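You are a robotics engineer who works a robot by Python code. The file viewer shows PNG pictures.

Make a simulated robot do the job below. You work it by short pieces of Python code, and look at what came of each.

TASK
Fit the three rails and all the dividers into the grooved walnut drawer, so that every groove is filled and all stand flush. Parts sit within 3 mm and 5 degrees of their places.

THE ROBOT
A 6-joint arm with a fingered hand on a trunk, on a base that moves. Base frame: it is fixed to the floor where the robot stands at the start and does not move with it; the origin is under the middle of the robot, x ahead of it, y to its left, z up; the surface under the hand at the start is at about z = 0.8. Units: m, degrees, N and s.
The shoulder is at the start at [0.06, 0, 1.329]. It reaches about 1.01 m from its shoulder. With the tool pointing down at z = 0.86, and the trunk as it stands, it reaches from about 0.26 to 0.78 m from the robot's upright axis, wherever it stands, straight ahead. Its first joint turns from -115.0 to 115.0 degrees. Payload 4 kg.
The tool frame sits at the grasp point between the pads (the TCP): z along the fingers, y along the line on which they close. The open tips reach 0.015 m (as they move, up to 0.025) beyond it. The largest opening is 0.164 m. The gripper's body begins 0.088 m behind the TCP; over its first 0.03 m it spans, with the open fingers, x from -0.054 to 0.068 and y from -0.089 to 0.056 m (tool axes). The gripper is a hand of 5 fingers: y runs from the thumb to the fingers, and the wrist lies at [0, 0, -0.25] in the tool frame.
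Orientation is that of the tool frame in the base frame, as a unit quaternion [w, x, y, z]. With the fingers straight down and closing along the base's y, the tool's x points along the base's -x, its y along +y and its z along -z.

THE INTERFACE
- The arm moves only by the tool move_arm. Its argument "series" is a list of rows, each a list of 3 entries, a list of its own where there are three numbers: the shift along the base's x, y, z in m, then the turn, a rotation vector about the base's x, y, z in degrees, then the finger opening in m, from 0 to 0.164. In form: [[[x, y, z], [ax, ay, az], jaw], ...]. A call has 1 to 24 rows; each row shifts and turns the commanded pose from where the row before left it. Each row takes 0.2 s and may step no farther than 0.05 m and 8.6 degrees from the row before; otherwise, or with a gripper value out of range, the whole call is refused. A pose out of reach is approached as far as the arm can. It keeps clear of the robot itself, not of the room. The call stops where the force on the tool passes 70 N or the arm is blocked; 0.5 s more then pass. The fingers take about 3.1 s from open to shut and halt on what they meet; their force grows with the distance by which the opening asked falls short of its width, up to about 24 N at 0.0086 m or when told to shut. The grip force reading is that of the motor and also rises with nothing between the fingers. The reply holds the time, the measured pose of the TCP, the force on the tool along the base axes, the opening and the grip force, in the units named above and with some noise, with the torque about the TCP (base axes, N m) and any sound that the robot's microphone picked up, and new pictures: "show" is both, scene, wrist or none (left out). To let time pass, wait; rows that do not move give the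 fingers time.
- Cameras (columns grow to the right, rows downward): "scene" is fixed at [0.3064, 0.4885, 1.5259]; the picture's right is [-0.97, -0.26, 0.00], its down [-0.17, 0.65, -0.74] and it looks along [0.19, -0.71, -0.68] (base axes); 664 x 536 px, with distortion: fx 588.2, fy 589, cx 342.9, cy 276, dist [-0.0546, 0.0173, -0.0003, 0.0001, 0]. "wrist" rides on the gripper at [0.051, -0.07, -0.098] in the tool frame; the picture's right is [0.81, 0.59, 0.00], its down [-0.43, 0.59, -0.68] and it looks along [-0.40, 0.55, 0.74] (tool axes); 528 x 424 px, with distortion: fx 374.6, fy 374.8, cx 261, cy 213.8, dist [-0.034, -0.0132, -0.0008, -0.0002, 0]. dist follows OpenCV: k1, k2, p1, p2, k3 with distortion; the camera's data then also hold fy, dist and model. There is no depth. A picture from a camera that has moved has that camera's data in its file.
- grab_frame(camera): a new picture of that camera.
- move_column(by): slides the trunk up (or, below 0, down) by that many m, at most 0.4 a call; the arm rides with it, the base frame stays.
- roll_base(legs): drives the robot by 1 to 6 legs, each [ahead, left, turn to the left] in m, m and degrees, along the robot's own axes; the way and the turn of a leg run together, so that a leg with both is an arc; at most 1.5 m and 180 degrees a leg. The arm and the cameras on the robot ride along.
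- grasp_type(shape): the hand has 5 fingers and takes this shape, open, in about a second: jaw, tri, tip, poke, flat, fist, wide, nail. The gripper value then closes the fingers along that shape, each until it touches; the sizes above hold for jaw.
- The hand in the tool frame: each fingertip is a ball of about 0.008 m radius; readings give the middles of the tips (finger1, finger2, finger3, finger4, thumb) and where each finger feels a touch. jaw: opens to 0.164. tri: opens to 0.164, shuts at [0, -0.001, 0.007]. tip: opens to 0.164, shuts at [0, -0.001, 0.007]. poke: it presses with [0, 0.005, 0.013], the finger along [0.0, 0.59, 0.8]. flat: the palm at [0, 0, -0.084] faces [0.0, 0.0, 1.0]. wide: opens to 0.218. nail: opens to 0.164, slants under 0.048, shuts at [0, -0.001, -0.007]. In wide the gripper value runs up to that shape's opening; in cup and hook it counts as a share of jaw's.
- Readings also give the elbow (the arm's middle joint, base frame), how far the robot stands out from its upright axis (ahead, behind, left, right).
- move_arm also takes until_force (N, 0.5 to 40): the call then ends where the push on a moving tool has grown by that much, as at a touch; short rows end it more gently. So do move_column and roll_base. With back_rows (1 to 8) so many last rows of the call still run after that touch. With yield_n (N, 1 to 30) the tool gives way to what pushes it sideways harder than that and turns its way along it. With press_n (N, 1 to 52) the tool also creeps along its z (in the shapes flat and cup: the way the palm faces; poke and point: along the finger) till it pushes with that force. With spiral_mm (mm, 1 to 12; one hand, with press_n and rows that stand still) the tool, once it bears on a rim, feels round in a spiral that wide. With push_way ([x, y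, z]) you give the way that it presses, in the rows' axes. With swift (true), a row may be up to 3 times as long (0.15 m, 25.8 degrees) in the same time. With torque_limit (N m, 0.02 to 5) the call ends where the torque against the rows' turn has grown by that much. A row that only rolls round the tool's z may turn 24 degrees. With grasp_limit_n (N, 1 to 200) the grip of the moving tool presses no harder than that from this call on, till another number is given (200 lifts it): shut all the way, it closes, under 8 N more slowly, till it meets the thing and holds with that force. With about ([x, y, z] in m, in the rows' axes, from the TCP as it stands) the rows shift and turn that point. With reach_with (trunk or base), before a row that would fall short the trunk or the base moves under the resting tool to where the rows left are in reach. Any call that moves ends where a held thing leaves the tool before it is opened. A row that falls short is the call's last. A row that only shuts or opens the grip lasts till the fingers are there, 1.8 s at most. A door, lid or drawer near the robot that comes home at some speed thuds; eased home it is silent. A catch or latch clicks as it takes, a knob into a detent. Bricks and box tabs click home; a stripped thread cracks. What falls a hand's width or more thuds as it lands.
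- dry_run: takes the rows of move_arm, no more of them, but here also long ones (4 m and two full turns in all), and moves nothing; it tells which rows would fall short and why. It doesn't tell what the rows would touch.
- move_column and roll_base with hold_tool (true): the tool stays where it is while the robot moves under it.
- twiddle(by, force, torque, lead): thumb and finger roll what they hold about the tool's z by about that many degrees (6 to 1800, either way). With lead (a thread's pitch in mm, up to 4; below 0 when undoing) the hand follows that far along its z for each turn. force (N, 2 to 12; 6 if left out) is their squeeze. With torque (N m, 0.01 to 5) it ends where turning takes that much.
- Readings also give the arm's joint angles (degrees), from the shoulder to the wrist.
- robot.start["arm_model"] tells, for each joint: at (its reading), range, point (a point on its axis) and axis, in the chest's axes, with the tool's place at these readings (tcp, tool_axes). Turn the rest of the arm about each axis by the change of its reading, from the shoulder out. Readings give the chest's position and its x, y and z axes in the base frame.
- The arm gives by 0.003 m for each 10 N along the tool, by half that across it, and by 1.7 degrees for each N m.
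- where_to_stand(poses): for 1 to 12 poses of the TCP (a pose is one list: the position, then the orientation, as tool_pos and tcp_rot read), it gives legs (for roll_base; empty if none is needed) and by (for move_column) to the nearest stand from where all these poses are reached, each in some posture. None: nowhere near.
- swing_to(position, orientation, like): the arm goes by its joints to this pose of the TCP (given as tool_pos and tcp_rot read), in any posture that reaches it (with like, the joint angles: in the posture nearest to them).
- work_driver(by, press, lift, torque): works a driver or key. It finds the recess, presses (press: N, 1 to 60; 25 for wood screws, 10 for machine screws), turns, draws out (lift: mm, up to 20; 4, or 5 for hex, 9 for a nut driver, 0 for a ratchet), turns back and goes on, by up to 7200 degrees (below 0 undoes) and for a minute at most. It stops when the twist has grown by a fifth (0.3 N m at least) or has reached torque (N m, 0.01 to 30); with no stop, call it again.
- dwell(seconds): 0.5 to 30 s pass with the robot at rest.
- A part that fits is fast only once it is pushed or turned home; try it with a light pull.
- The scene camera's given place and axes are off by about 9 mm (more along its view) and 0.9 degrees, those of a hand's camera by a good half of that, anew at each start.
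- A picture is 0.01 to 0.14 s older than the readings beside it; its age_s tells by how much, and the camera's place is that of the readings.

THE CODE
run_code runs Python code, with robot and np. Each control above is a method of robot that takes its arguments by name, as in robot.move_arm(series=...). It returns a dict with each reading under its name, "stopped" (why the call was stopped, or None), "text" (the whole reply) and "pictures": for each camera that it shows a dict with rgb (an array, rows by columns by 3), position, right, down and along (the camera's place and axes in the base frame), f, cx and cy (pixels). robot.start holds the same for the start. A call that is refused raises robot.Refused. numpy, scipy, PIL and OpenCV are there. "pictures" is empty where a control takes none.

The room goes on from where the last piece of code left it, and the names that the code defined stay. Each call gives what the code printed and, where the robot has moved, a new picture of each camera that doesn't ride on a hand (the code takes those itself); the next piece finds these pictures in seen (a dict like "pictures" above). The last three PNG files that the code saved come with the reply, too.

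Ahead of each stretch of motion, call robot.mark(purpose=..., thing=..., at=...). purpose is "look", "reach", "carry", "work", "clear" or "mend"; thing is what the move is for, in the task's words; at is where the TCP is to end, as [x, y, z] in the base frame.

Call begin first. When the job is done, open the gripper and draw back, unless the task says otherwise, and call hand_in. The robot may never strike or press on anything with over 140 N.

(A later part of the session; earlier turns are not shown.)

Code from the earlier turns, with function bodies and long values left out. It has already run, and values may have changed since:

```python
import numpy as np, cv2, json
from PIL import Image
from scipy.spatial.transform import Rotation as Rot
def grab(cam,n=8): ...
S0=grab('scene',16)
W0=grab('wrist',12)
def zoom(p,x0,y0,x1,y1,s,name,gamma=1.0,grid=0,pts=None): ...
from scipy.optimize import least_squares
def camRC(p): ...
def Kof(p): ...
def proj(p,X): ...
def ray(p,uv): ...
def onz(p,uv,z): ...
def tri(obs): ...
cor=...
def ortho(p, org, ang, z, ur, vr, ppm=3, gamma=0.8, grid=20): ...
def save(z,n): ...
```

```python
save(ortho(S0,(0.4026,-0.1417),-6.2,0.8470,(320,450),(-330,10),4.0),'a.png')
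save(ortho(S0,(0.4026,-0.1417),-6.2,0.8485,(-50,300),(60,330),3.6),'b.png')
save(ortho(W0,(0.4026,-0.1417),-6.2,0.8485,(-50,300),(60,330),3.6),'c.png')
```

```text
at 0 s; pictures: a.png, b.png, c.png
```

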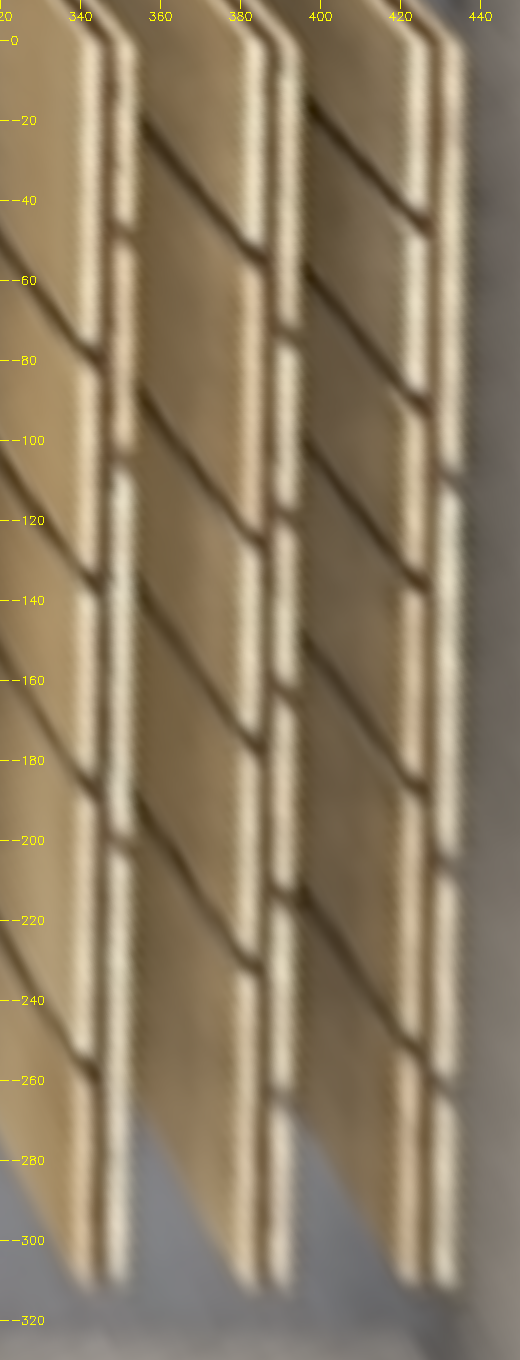

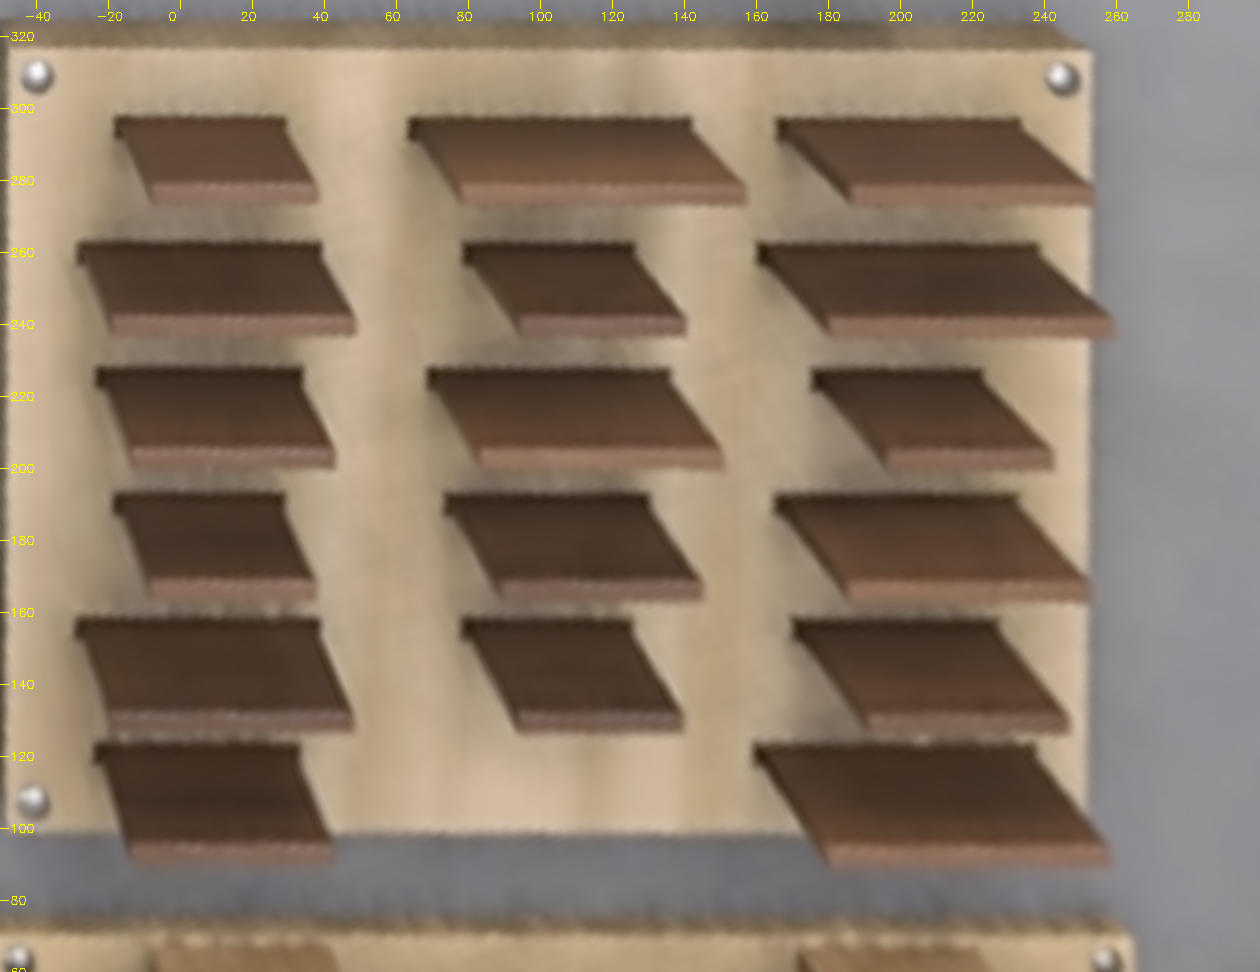

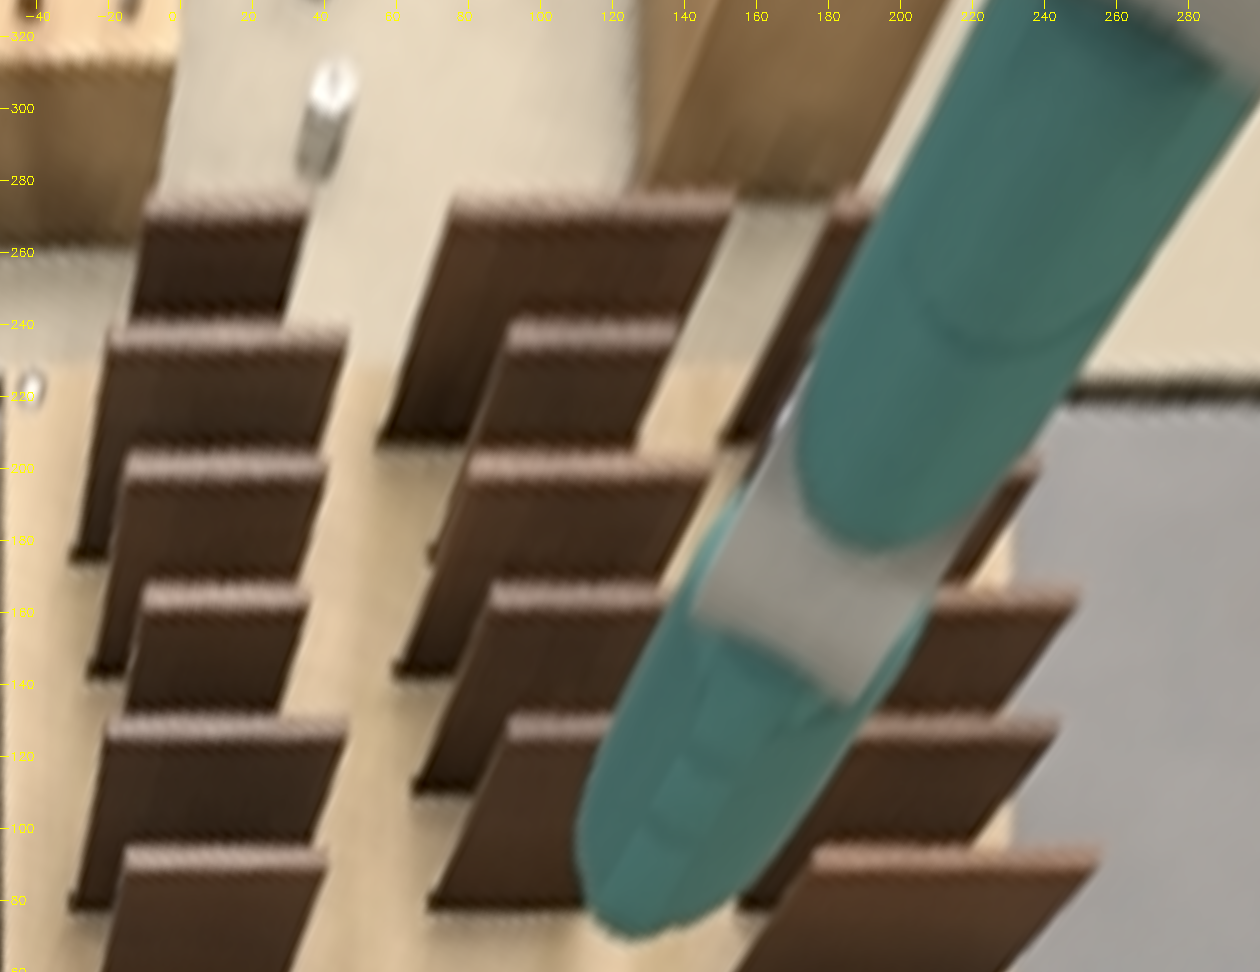

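```python
ORG=np.array([0.4026,-0.1417]); ANG=-6.2
def D2B(u,v,z):
    a=np.radians(ANG); return np.array([ORG[0]+(u*np.cos(a)-v*np.sin(a))/1000,ORG[1]+(u*np.sin(a)+v*np.cos(a))/1000,z])
def B2D(X):
    X=np.atleast_2d(X); a=np.radians(ANG); d=(X[:,:2]-ORG)*1000
    return np.c_[d[:,0]*np.cos(a)+d[:,1]*np.sin(a),-d[:,0]*np.sin(a)+d[:,1]*np.cos(a),X[:,2]*1000]
R0=Rot.from_quat([0,1,0,0])
def Rpsi(psi): return Rot.from_euler('z',psi,degrees=True)*R0
def q_w(R): q=R.as_quat(); return [q[3],q[0],q[1],q[2]]
def R_w(q): return Rot.from_quat([q[1],q[2],q[3],q[0]])
for nm,uv in dict(corner=(245,167),farright=(481,219),nearright=(372,533),leftwall=(12,412),leftwall2=(140,275),edge=(430,360)).items():
    X=onz(S0,uv,0.797); print(nm,X,B2D(X))
for nm,uv in dict(legfoot=(420,445),wallfoot=(500,455),wallfoot2=(600,490),basetop=(520,495),basel=(435,533)).items():
    print(nm,onz(S0,uv,0.0),onz(S0,uv,0.2),onz(S0,uv,0.3))
poses=[list(D2B(428,-156,0.846))+q_w(Rpsi(-96.2)),list(D2B(428,-156,0.93))+q_w(Rpsi(-96.2)),list(D2B(48,-154,0.85))+q_w(Rpsi(-96.2)),list(D2B(346,-156,0.846))+q_w(Rpsi(83.8)),
 list(D2B(14,276,0.846))+q_w(Rpsi(-6.2)),list(D2B(14,93,0.846))+q_w(Rpsi(-6.2)),list(D2B(22,-43,0.85))+q_w(Rpsi(-6.2)),list(D2B(22,-250,0.85))+q_w(Rpsi(-6.2))]
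poses=[[float(x) for x in p] for p in poses]
print(robot.where_to_stand(poses=poses)['text'])
print(robot.where_to_stand(poses=poses[:2])['text'])
P0=np.array(robot.start['tool_pos'])
for u in (346,387,428):
    d=D2B(u,-156,0.846)-P0
    print(u,robot.dry_run(series=[[list(map(float,d)),[0,0,-96.2],0.04]])['text'])
save(np.clip((S0['rgb']/255)**0.6*255,0,255).astype(np.uint8).repeat(2,0).repeat(2,1),'a.png')
```

```text
corner [[ 0.8248 -0.5834  0.797 ]] [[ 467.4795 -393.4852  797.    ]]
farright [[ 0.2802 -0.5223  0.797 ]] [[ -80.5498 -391.5518  797.    ]]
nearright [[0.3534 0.1693 0.797 ]] [[-82.4641 303.8286 797.    ]]
leftwall [[0.9097 0.1344 0.797 ]] [[474.3613 329.21   797.    ]]
leftwall2 [[ 0.8743 -0.1876  0.797 ]] [[473.9519   5.2791 797.    ]]
edge [[ 0.326  -0.1258  0.797 ]] [[-77.8608   7.5292 797.    ]]
legfoot [[ 0.3268 -0.4714  0.    ]] [[ 0.3241 -0.3456  0.2   ]] [[ 0.3228 -0.2827  0.3   ]]
wallfoot [[ 0.096 -0.497  0.   ]] [[ 0.1235 -0.3678  0.2   ]] [[ 0.1373 -0.3032  0.3   ]]
wallfoot2 [[-0.1835 -0.4549  0.    ]] [[-0.1193 -0.3313  0.2   ]] [[-0.0872 -0.2695  0.3   ]]
basetop [[ 0.0333 -0.3853  0.    ]] [[ 0.0691 -0.2708  0.2   ]] [[ 0.087  -0.2135  0.3   ]]
basel [[ 0.2449 -0.2215  0.    ]] [[ 0.253  -0.1284  0.2   ]] [[ 0.257  -0.0819  0.3   ]]
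legs: [[0.15, -0.15, 0.0]]
by: 0.0
legs: [[0.15, -0.15, 0.0]]
by: -0.2
346 would fall short: row 1 (row 1: the arm is stretched; short by 0.026 m and 5.0 degrees; the last pose is in reach with the trunk moved by -0.1 m; with reach_with the robot looks for a place from which the rows are in reach)
fingertips at the last pose, as now bent (base frame): [[0.71, -0.246, 0.84], [0.807, -0.289, 0.84], [0.796, -0.394, 0.84], [0.692, -0.415, 0.84], [0.64, -0.324, 0.84]]
387 would fall short: row 1 (row 1: the arm is stretched; short by 0.068 m and 13.0 degrees; no clear posture reaches the last pose from here; it does with the base 0.1 m ahead and 0.0 to the left and the trunk moved by -0.15; with reach_with the robot looks for a place from which the rows are in reach)
fingertips at the last pose, as now bent (base frame): [[0.751, -0.25, 0.84], [0.848, -0.293, 0.84], [0.837, -0.398, 0.84], [0.733, -0.419, 0.84], [0.68, -0.328, 0.84]]
428 would fall short: row 1 (row 1: the arm is stretched; short by 0.109 m and 20.0 degrees; no clear posture reaches the last pose from here; it does with the base 0.2 m ahead and 0.0 to the left; with reach_with the robot looks for a place from which the rows are in reach)
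fingertips at the last pose, as now bent (base frame): [[0.792, -0.255, 0.84], [0.889, -0.297, 0.84], [0.877, -0.403, 0.84], [0.774, -0.424, 0.84], [0.721, -0.333, 0.84]]
at 0 s; pictures: scene, a.png
```

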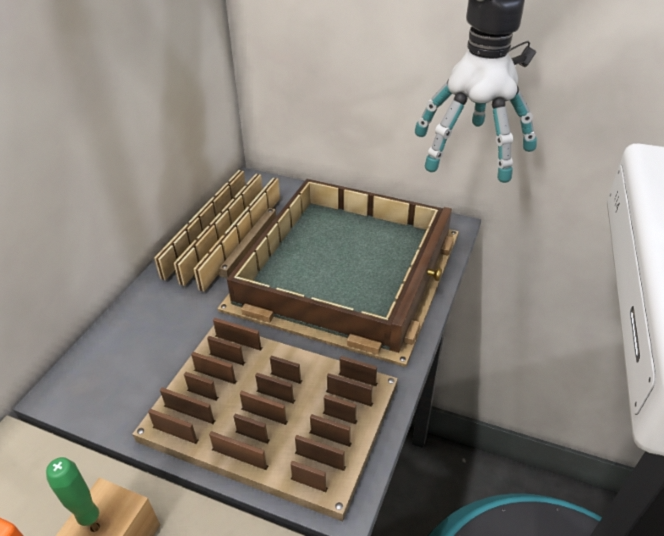

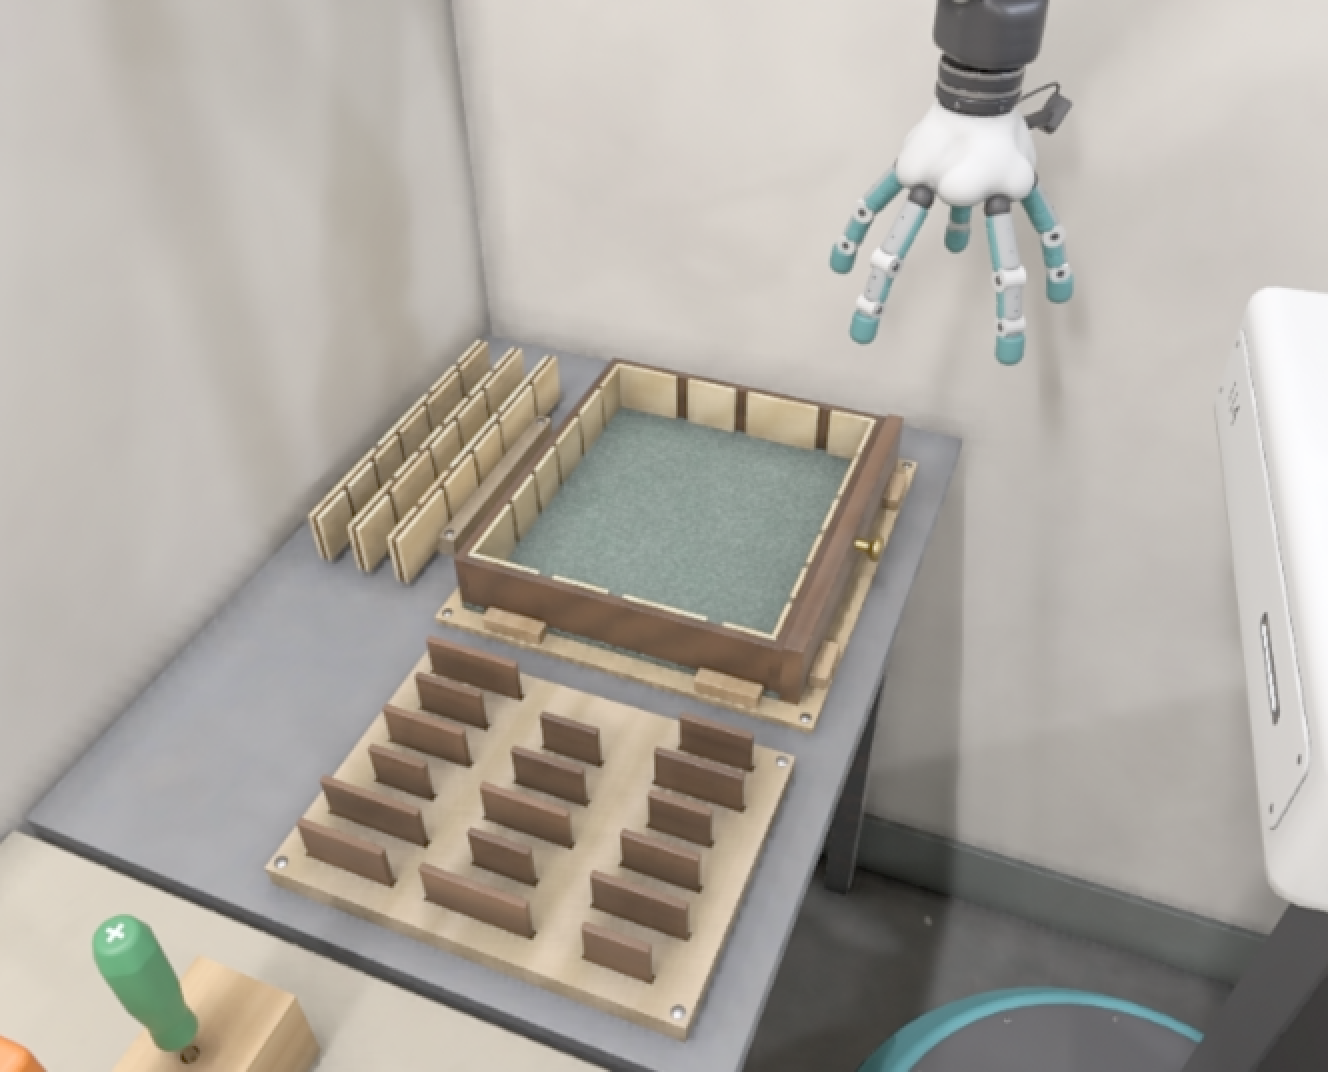

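```python
print('left leg foot',onz(W0,(354,104),0.0))
robot.mark(purpose='reach',thing='rail (nearest one)',at=[float(x) for x in D2B(346,-156,0.846)])
r=robot.grasp_type(shape='tri'); print(r['text'])
W1=grab('wrist',4); S1=grab('scene',4)
zoom(W1,0,0,528,424,2,'a.png',0.8); zoom(S1,370,0,570,200,5,'b.png',0.8,20)
```

```text
left leg foot [[0.3575 0.2047 0.    ]]
time: 0.9
tool_pos: [0.3226, -0.3651, 1.0541]
tcp_rot: [-0.001, 0.0, 1.0, 0.001]
force: [0.1, -0.6, 0.1]
moment: [0.0, -0.01, -0.02]
finger_gap: 0.1638
grip_force: 0.1
shape: tri
fingertips: [[0.112, -0.0369, -0.0098], [0.0525, 0.073, 0.0069], [-0.0527, 0.0733, 0.0073], [-0.112, -0.0354, -0.0104], [0.0002, -0.0901, 0.0067]]
joint angles: [54.4, 27.4, 0.0, 119.9, 0.0, 32.7, -144.4]
elbow: [0.1748, -0.1598, 1.6249]
trunk travel left (down, up): [-0.857, 0.133]
robot x, y, heading: [-0.0028, 0.0028, 0.1]
stands out: [0.447, 0.308, 0.308, 0.464]
chest position: [0.0014, -0.0004, 1.3285]
chest axes: [[1.0, 0.0, -0.0007], [0.0, 1.0, 0.0006], [0.0007, -0.0006, 1.0]]
at 1 s; pictures: scene, a.png, b.png
```

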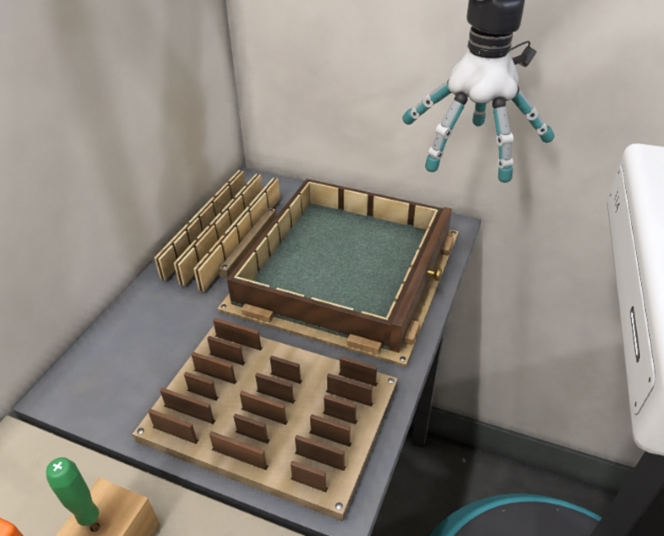

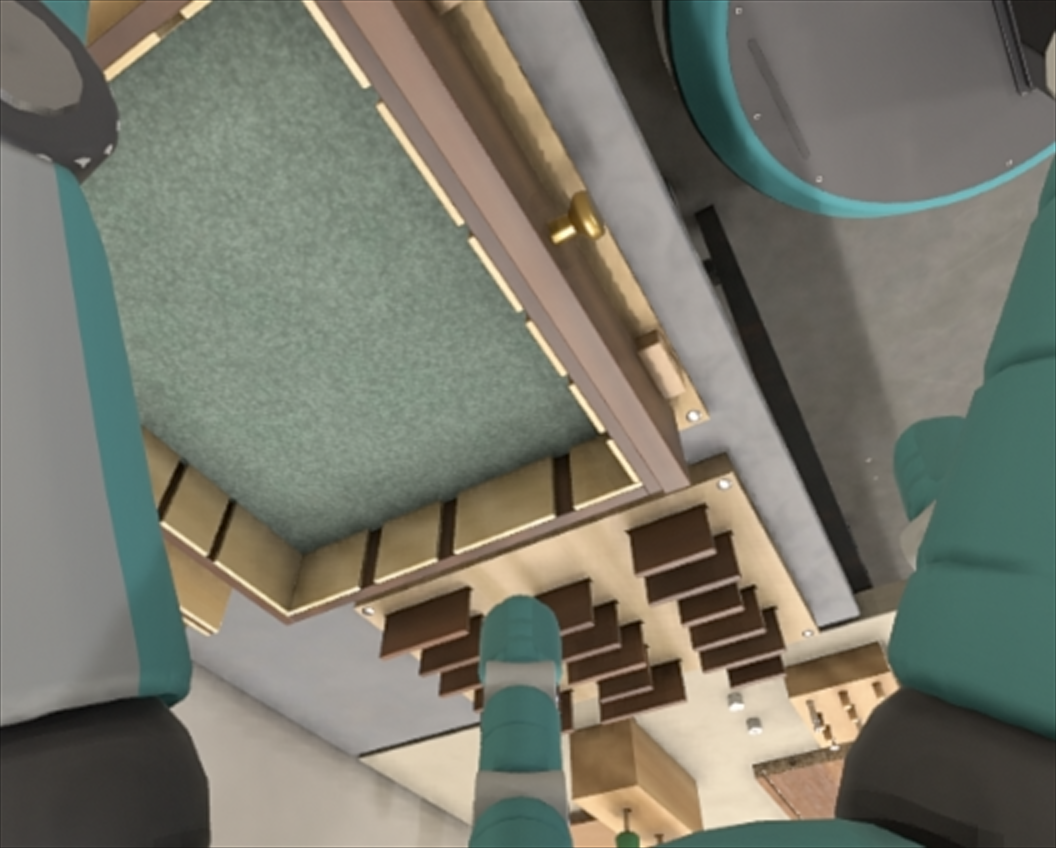

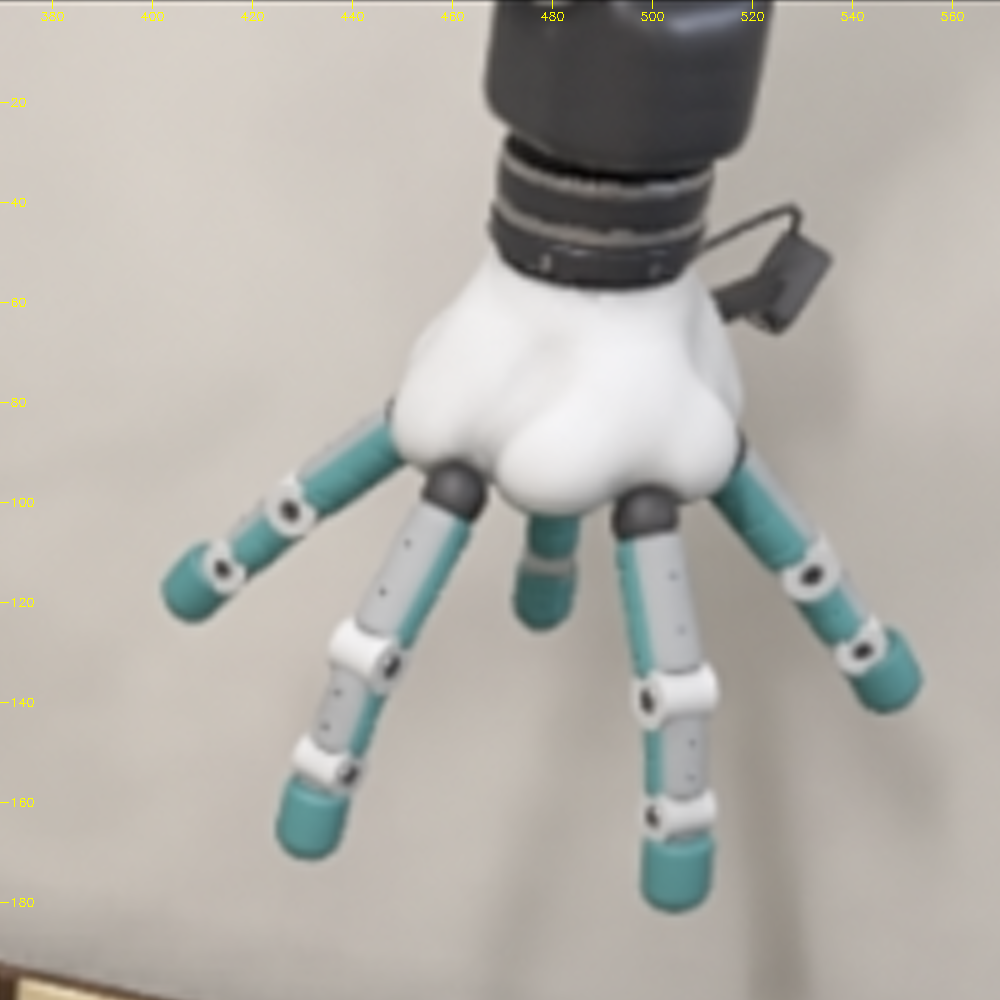

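```python
robot.mark(purpose='reach',thing='rails',at=[0.322,-0.365,1.054])
r=robot.roll_base(legs=[[0.11,-0.10,0.0]],hold_tool=True); print(r['text'])
LAST=r
W2=grab('wrist',6)
print({a:b for a,b in W2.items() if a not in('rgb','all')})
zoom(W2,0,0,528,424,2,'a.png',0.8)
```

```text
time: 4.5
tool_pos: [0.319, -0.3619, 1.0546]
tcp_rot: [-0.001, -0.001, 1.0, 0.0]
force: [-0.3, 0.2, 0.1]
moment: [-0.04, -0.02, -0.01]
finger_gap: 0.164
grip_force: 0.1
shape: tri
fingertips: [[0.1127, -0.037, -0.0113], [0.0525, 0.073, 0.0069], [-0.0527, 0.0733, 0.0073], [-0.1127, -0.0369, -0.0106], [0.0002, -0.0901, 0.0067]]
joint angles: [60.2, 12.8, 0.0, 145.1, -0.1, 22.2, -150.2]
elbow: [0.224, -0.1954, 1.6632]
trunk travel left (down, up): [-0.857, 0.133]
robot x, y, heading: [0.106, -0.0966, -0.1]
stands out: [0.337, 0.339, 0.314, 0.363]
chest position: [0.1069, -0.0987, 1.3278]
chest axes: [[1.0, 0.0016, -0.0002], [-0.0016, 1.0, 0.0001], [0.0002, -0.0001, 1.0]]
{'position': array([ 0.2677, -0.4328,  1.1515]), 'right': array([-0.8098,  0.5867,  0.0013]), 'down': array([0.4321, 0.595 , 0.6777]), 'along': array([ 0.3968,  0.5493, -0.7354]), 'f': 374.6, 'cx': 261.0, 'cy': 213.8, 'fy': 374.8, 'dist': array([-0.034 , -0.0132, -0.0008, -0.0002,  0.    ]), 'model': 'radial', 'age_s': 0.042}
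at 4 s; pictures: scene, a.png
```

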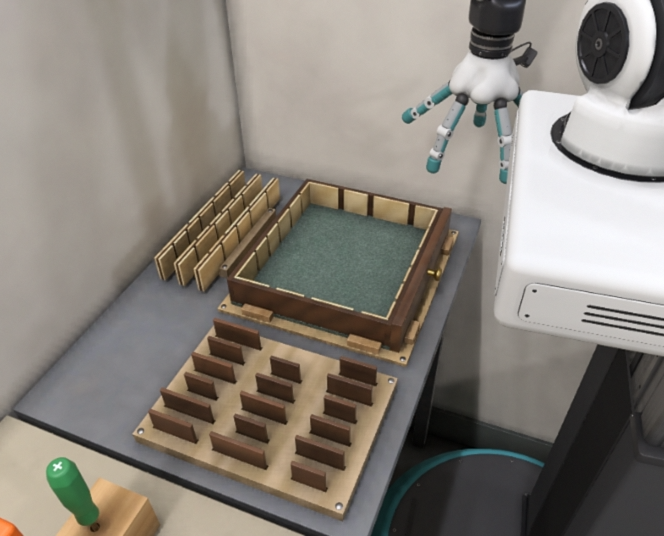

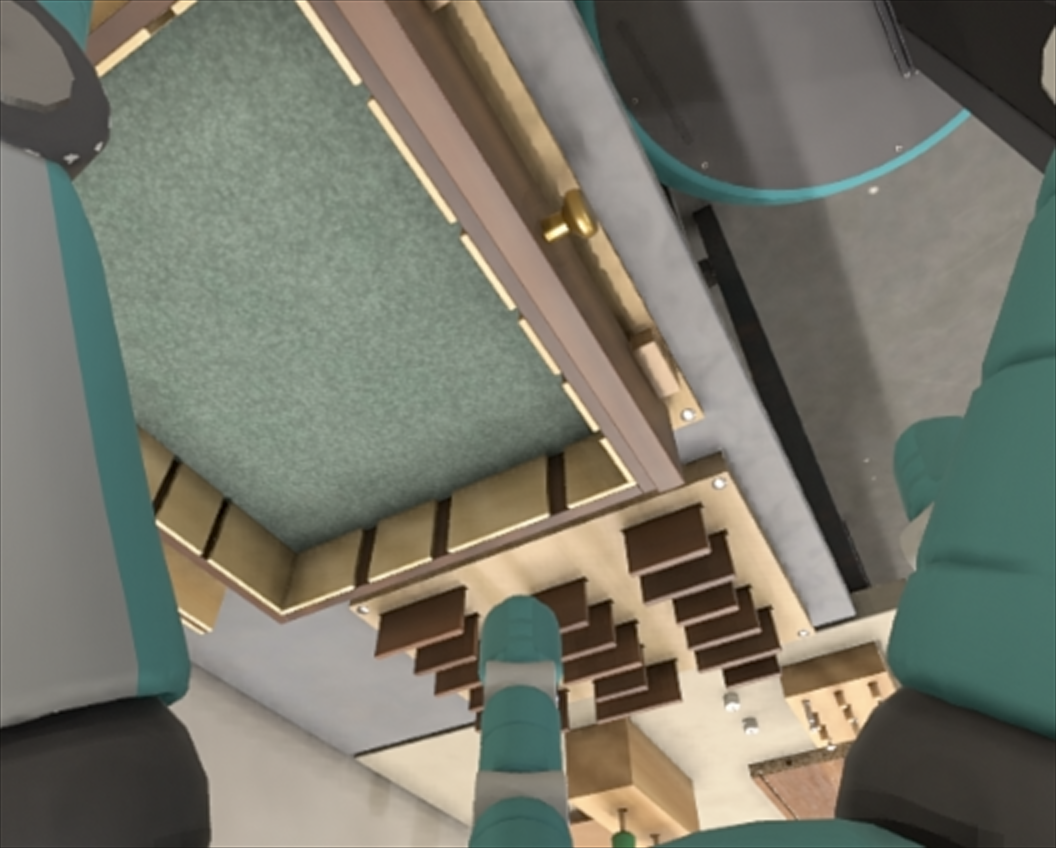

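```python
VIEWS={'S0':S0,'W0':W0,'W2':W2}
def fl(x): return [float(a) for a in x]
CMD={'p':np.array(LAST['tool_pos']),'psi':0.0,'lean':0.0,'jaw':0.164}
def rows_line(dp,dpsi,j0,j1,n=None,vmax=0.04,wmax=8.5):
    dp=np.array(dp,float)
    if n is None: n=int(max(1,np.ceil(np.linalg.norm(dp)/vmax),np.ceil(abs(dpsi)/wmax)))
    return [[fl(dp/n),[0.,0.,float(dpsi/n)],float(j0+(j1-j0)*(i+1)/n)] for i in range(n)]
def status(r):
    R=R_w(r['tcp_rot']); e=(R*R0.inv()).as_euler('zxy',degrees=True)
    print('t',r['time'],'stop',r['stopped'],'D',B2D(r['tool_pos'])[0].round(2),'rot',e.round(2),'F',r['force'],'M',r['moment'],'gap',r['finger_gap'],'gf',r['grip_force'],'q',r['joint angles'])
def go(p,psi,jaw,n=None,vmax=0.04,**kw):
    global LAST
    rows=rows_line(np.array(p)-CMD['p'],psi-CMD['psi'],CMD['jaw'],jaw,n,vmax)
    r=robot.move_arm(series=rows,**kw); LAST=r
    CMD.update(p=np.array(p,float),psi=psi,jaw=jaw); status(r); return r
def view(name,n=6):
    w=grab('wrist',n); w.pop('all'); w['r']={k:v for k,v in LAST.items() if k!='pictures'}; VIEWS[name]=w; return w
robot.mark(purpose='reach',thing='rail (nearest one)',at=fl(D2B(346,-156,0.846)))
go(D2B(70,-175,1.01),-93.5,0.164); W3=view('W3')
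zoom(W3,0,0,528,424,2,'a.png',0.8)
go(D2B(185,-150,0.985),-187,0.164); W4=view('W4')
zoom(W4,0,0,528,424,2,'b.png',0.8)
```

```text
t 7.7 stop None D [  69.33 -174.33 1009.1 ] rot [-93.4    0.07  -0.25] F [-0.6, 0.0, -0.4] M [-0.01, -0.01, 0.0] gap 0.164 gf 0.1 q [38.6, 26.2, 0.0, 134.4, 0.8, 19.3, -35.8]
t 10.3 stop None D [ 184.97 -151.71  984.3 ] rot [172.89   0.14   0.45] F [0.7, -0.2, 1.1] M [0.0, 0.01, 0.01] gap 0.164 gf 0.0 q [28.1, 37.8, 0.0, 116.8, -0.2, 25.6, 69.3]
at 10 s; pictures: scene, a.png, b.png
```

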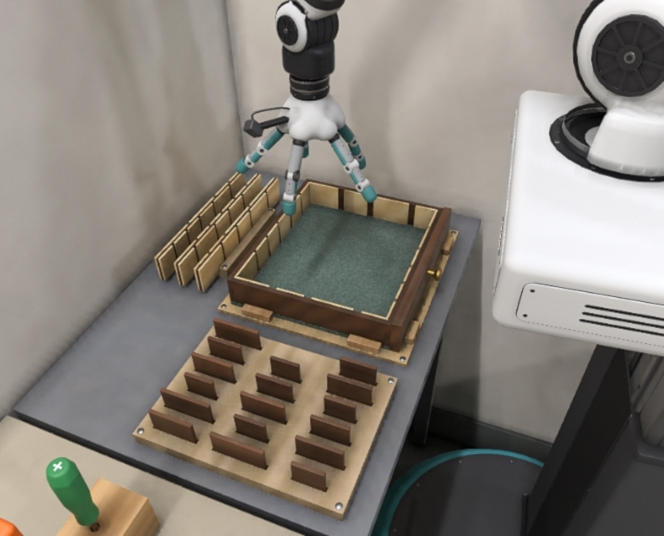

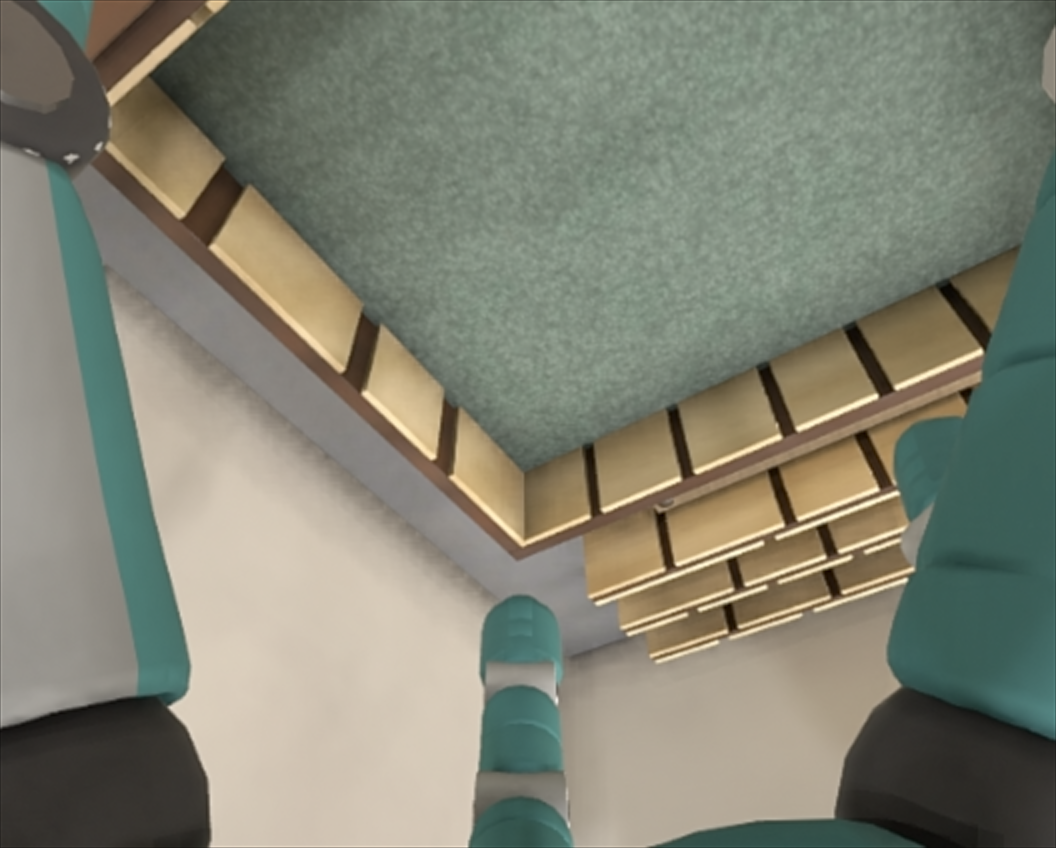

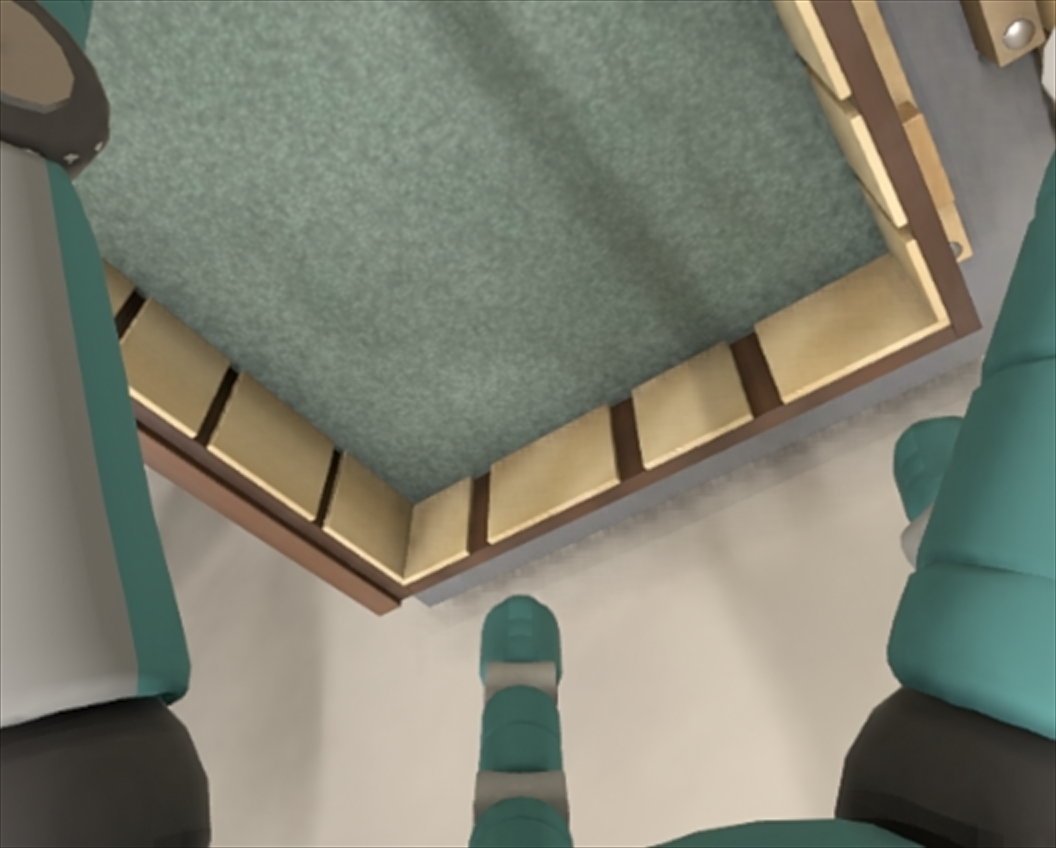

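```python
def grab(cam,n=6,keep=False):
    ps=[robot.grab_frame(camera=cam)['pictures'][cam] for i in range(n)]
    q=dict(ps[-1]); q['rgb']=np.mean([p['rgb'].astype(np.float32) for p in ps],0)
    for k in ('position','right','down','along'):
        q[k]=np.mean([p[k] for p in ps],0)
    q['sd']=(np.std([p['position'] for p in ps],0),np.std([p['along'] for p in ps],0)); q['all']=None
    return q
VIEWS['S4']=grab('scene',4)
w=grab('wrist',4); print(w['sd'],w['position'],W4['position'],w['along'],W4['along'],LAST['tool_pos'])
go(D2B(335,-156,0.945),-276.2,0.06); W5=view('W5'); print(LAST['fingertips'],W5['sd'])
zoom(W5,0,0,528,424,2,'a.png',0.8)
VIEWS['S5']=grab('scene',4)
zoom(VIEWS['S5'],140,40,340,300,4,'b.png',0.8)
```

```text
(array([0., 0., 0.]), array([0., 0., 0.])) [ 0.6296 -0.2486  1.082 ] [ 0.6296 -0.2486  1.082 ] [-0.4666 -0.4945 -0.7333] [-0.4666 -0.4945 -0.7333] [0.5701, -0.3125, 0.9843]
t 13.0 stop None D [ 335.16 -158.33  943.3 ] rot [83.84 -0.16  0.01] F [0.1, 0.4, -0.3] M [0.03, -0.05, 0.03] gap 0.0611 gf 0.5 q [23.3, 56.7, 0.0, 85.2, -0.2, 37.9, 163.2]
[[0.1091, -0.035, -0.0071], [0.0233, 0.0322, 0.0071], [-0.0227, 0.0316, 0.0069], [-0.109, -0.0351, -0.0073], [-0.0003, -0.0385, 0.0069]] (array([0., 0., 0.]), array([0., 0., 0.]))
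at 13 s; pictures: scene, a.png, b.png
```

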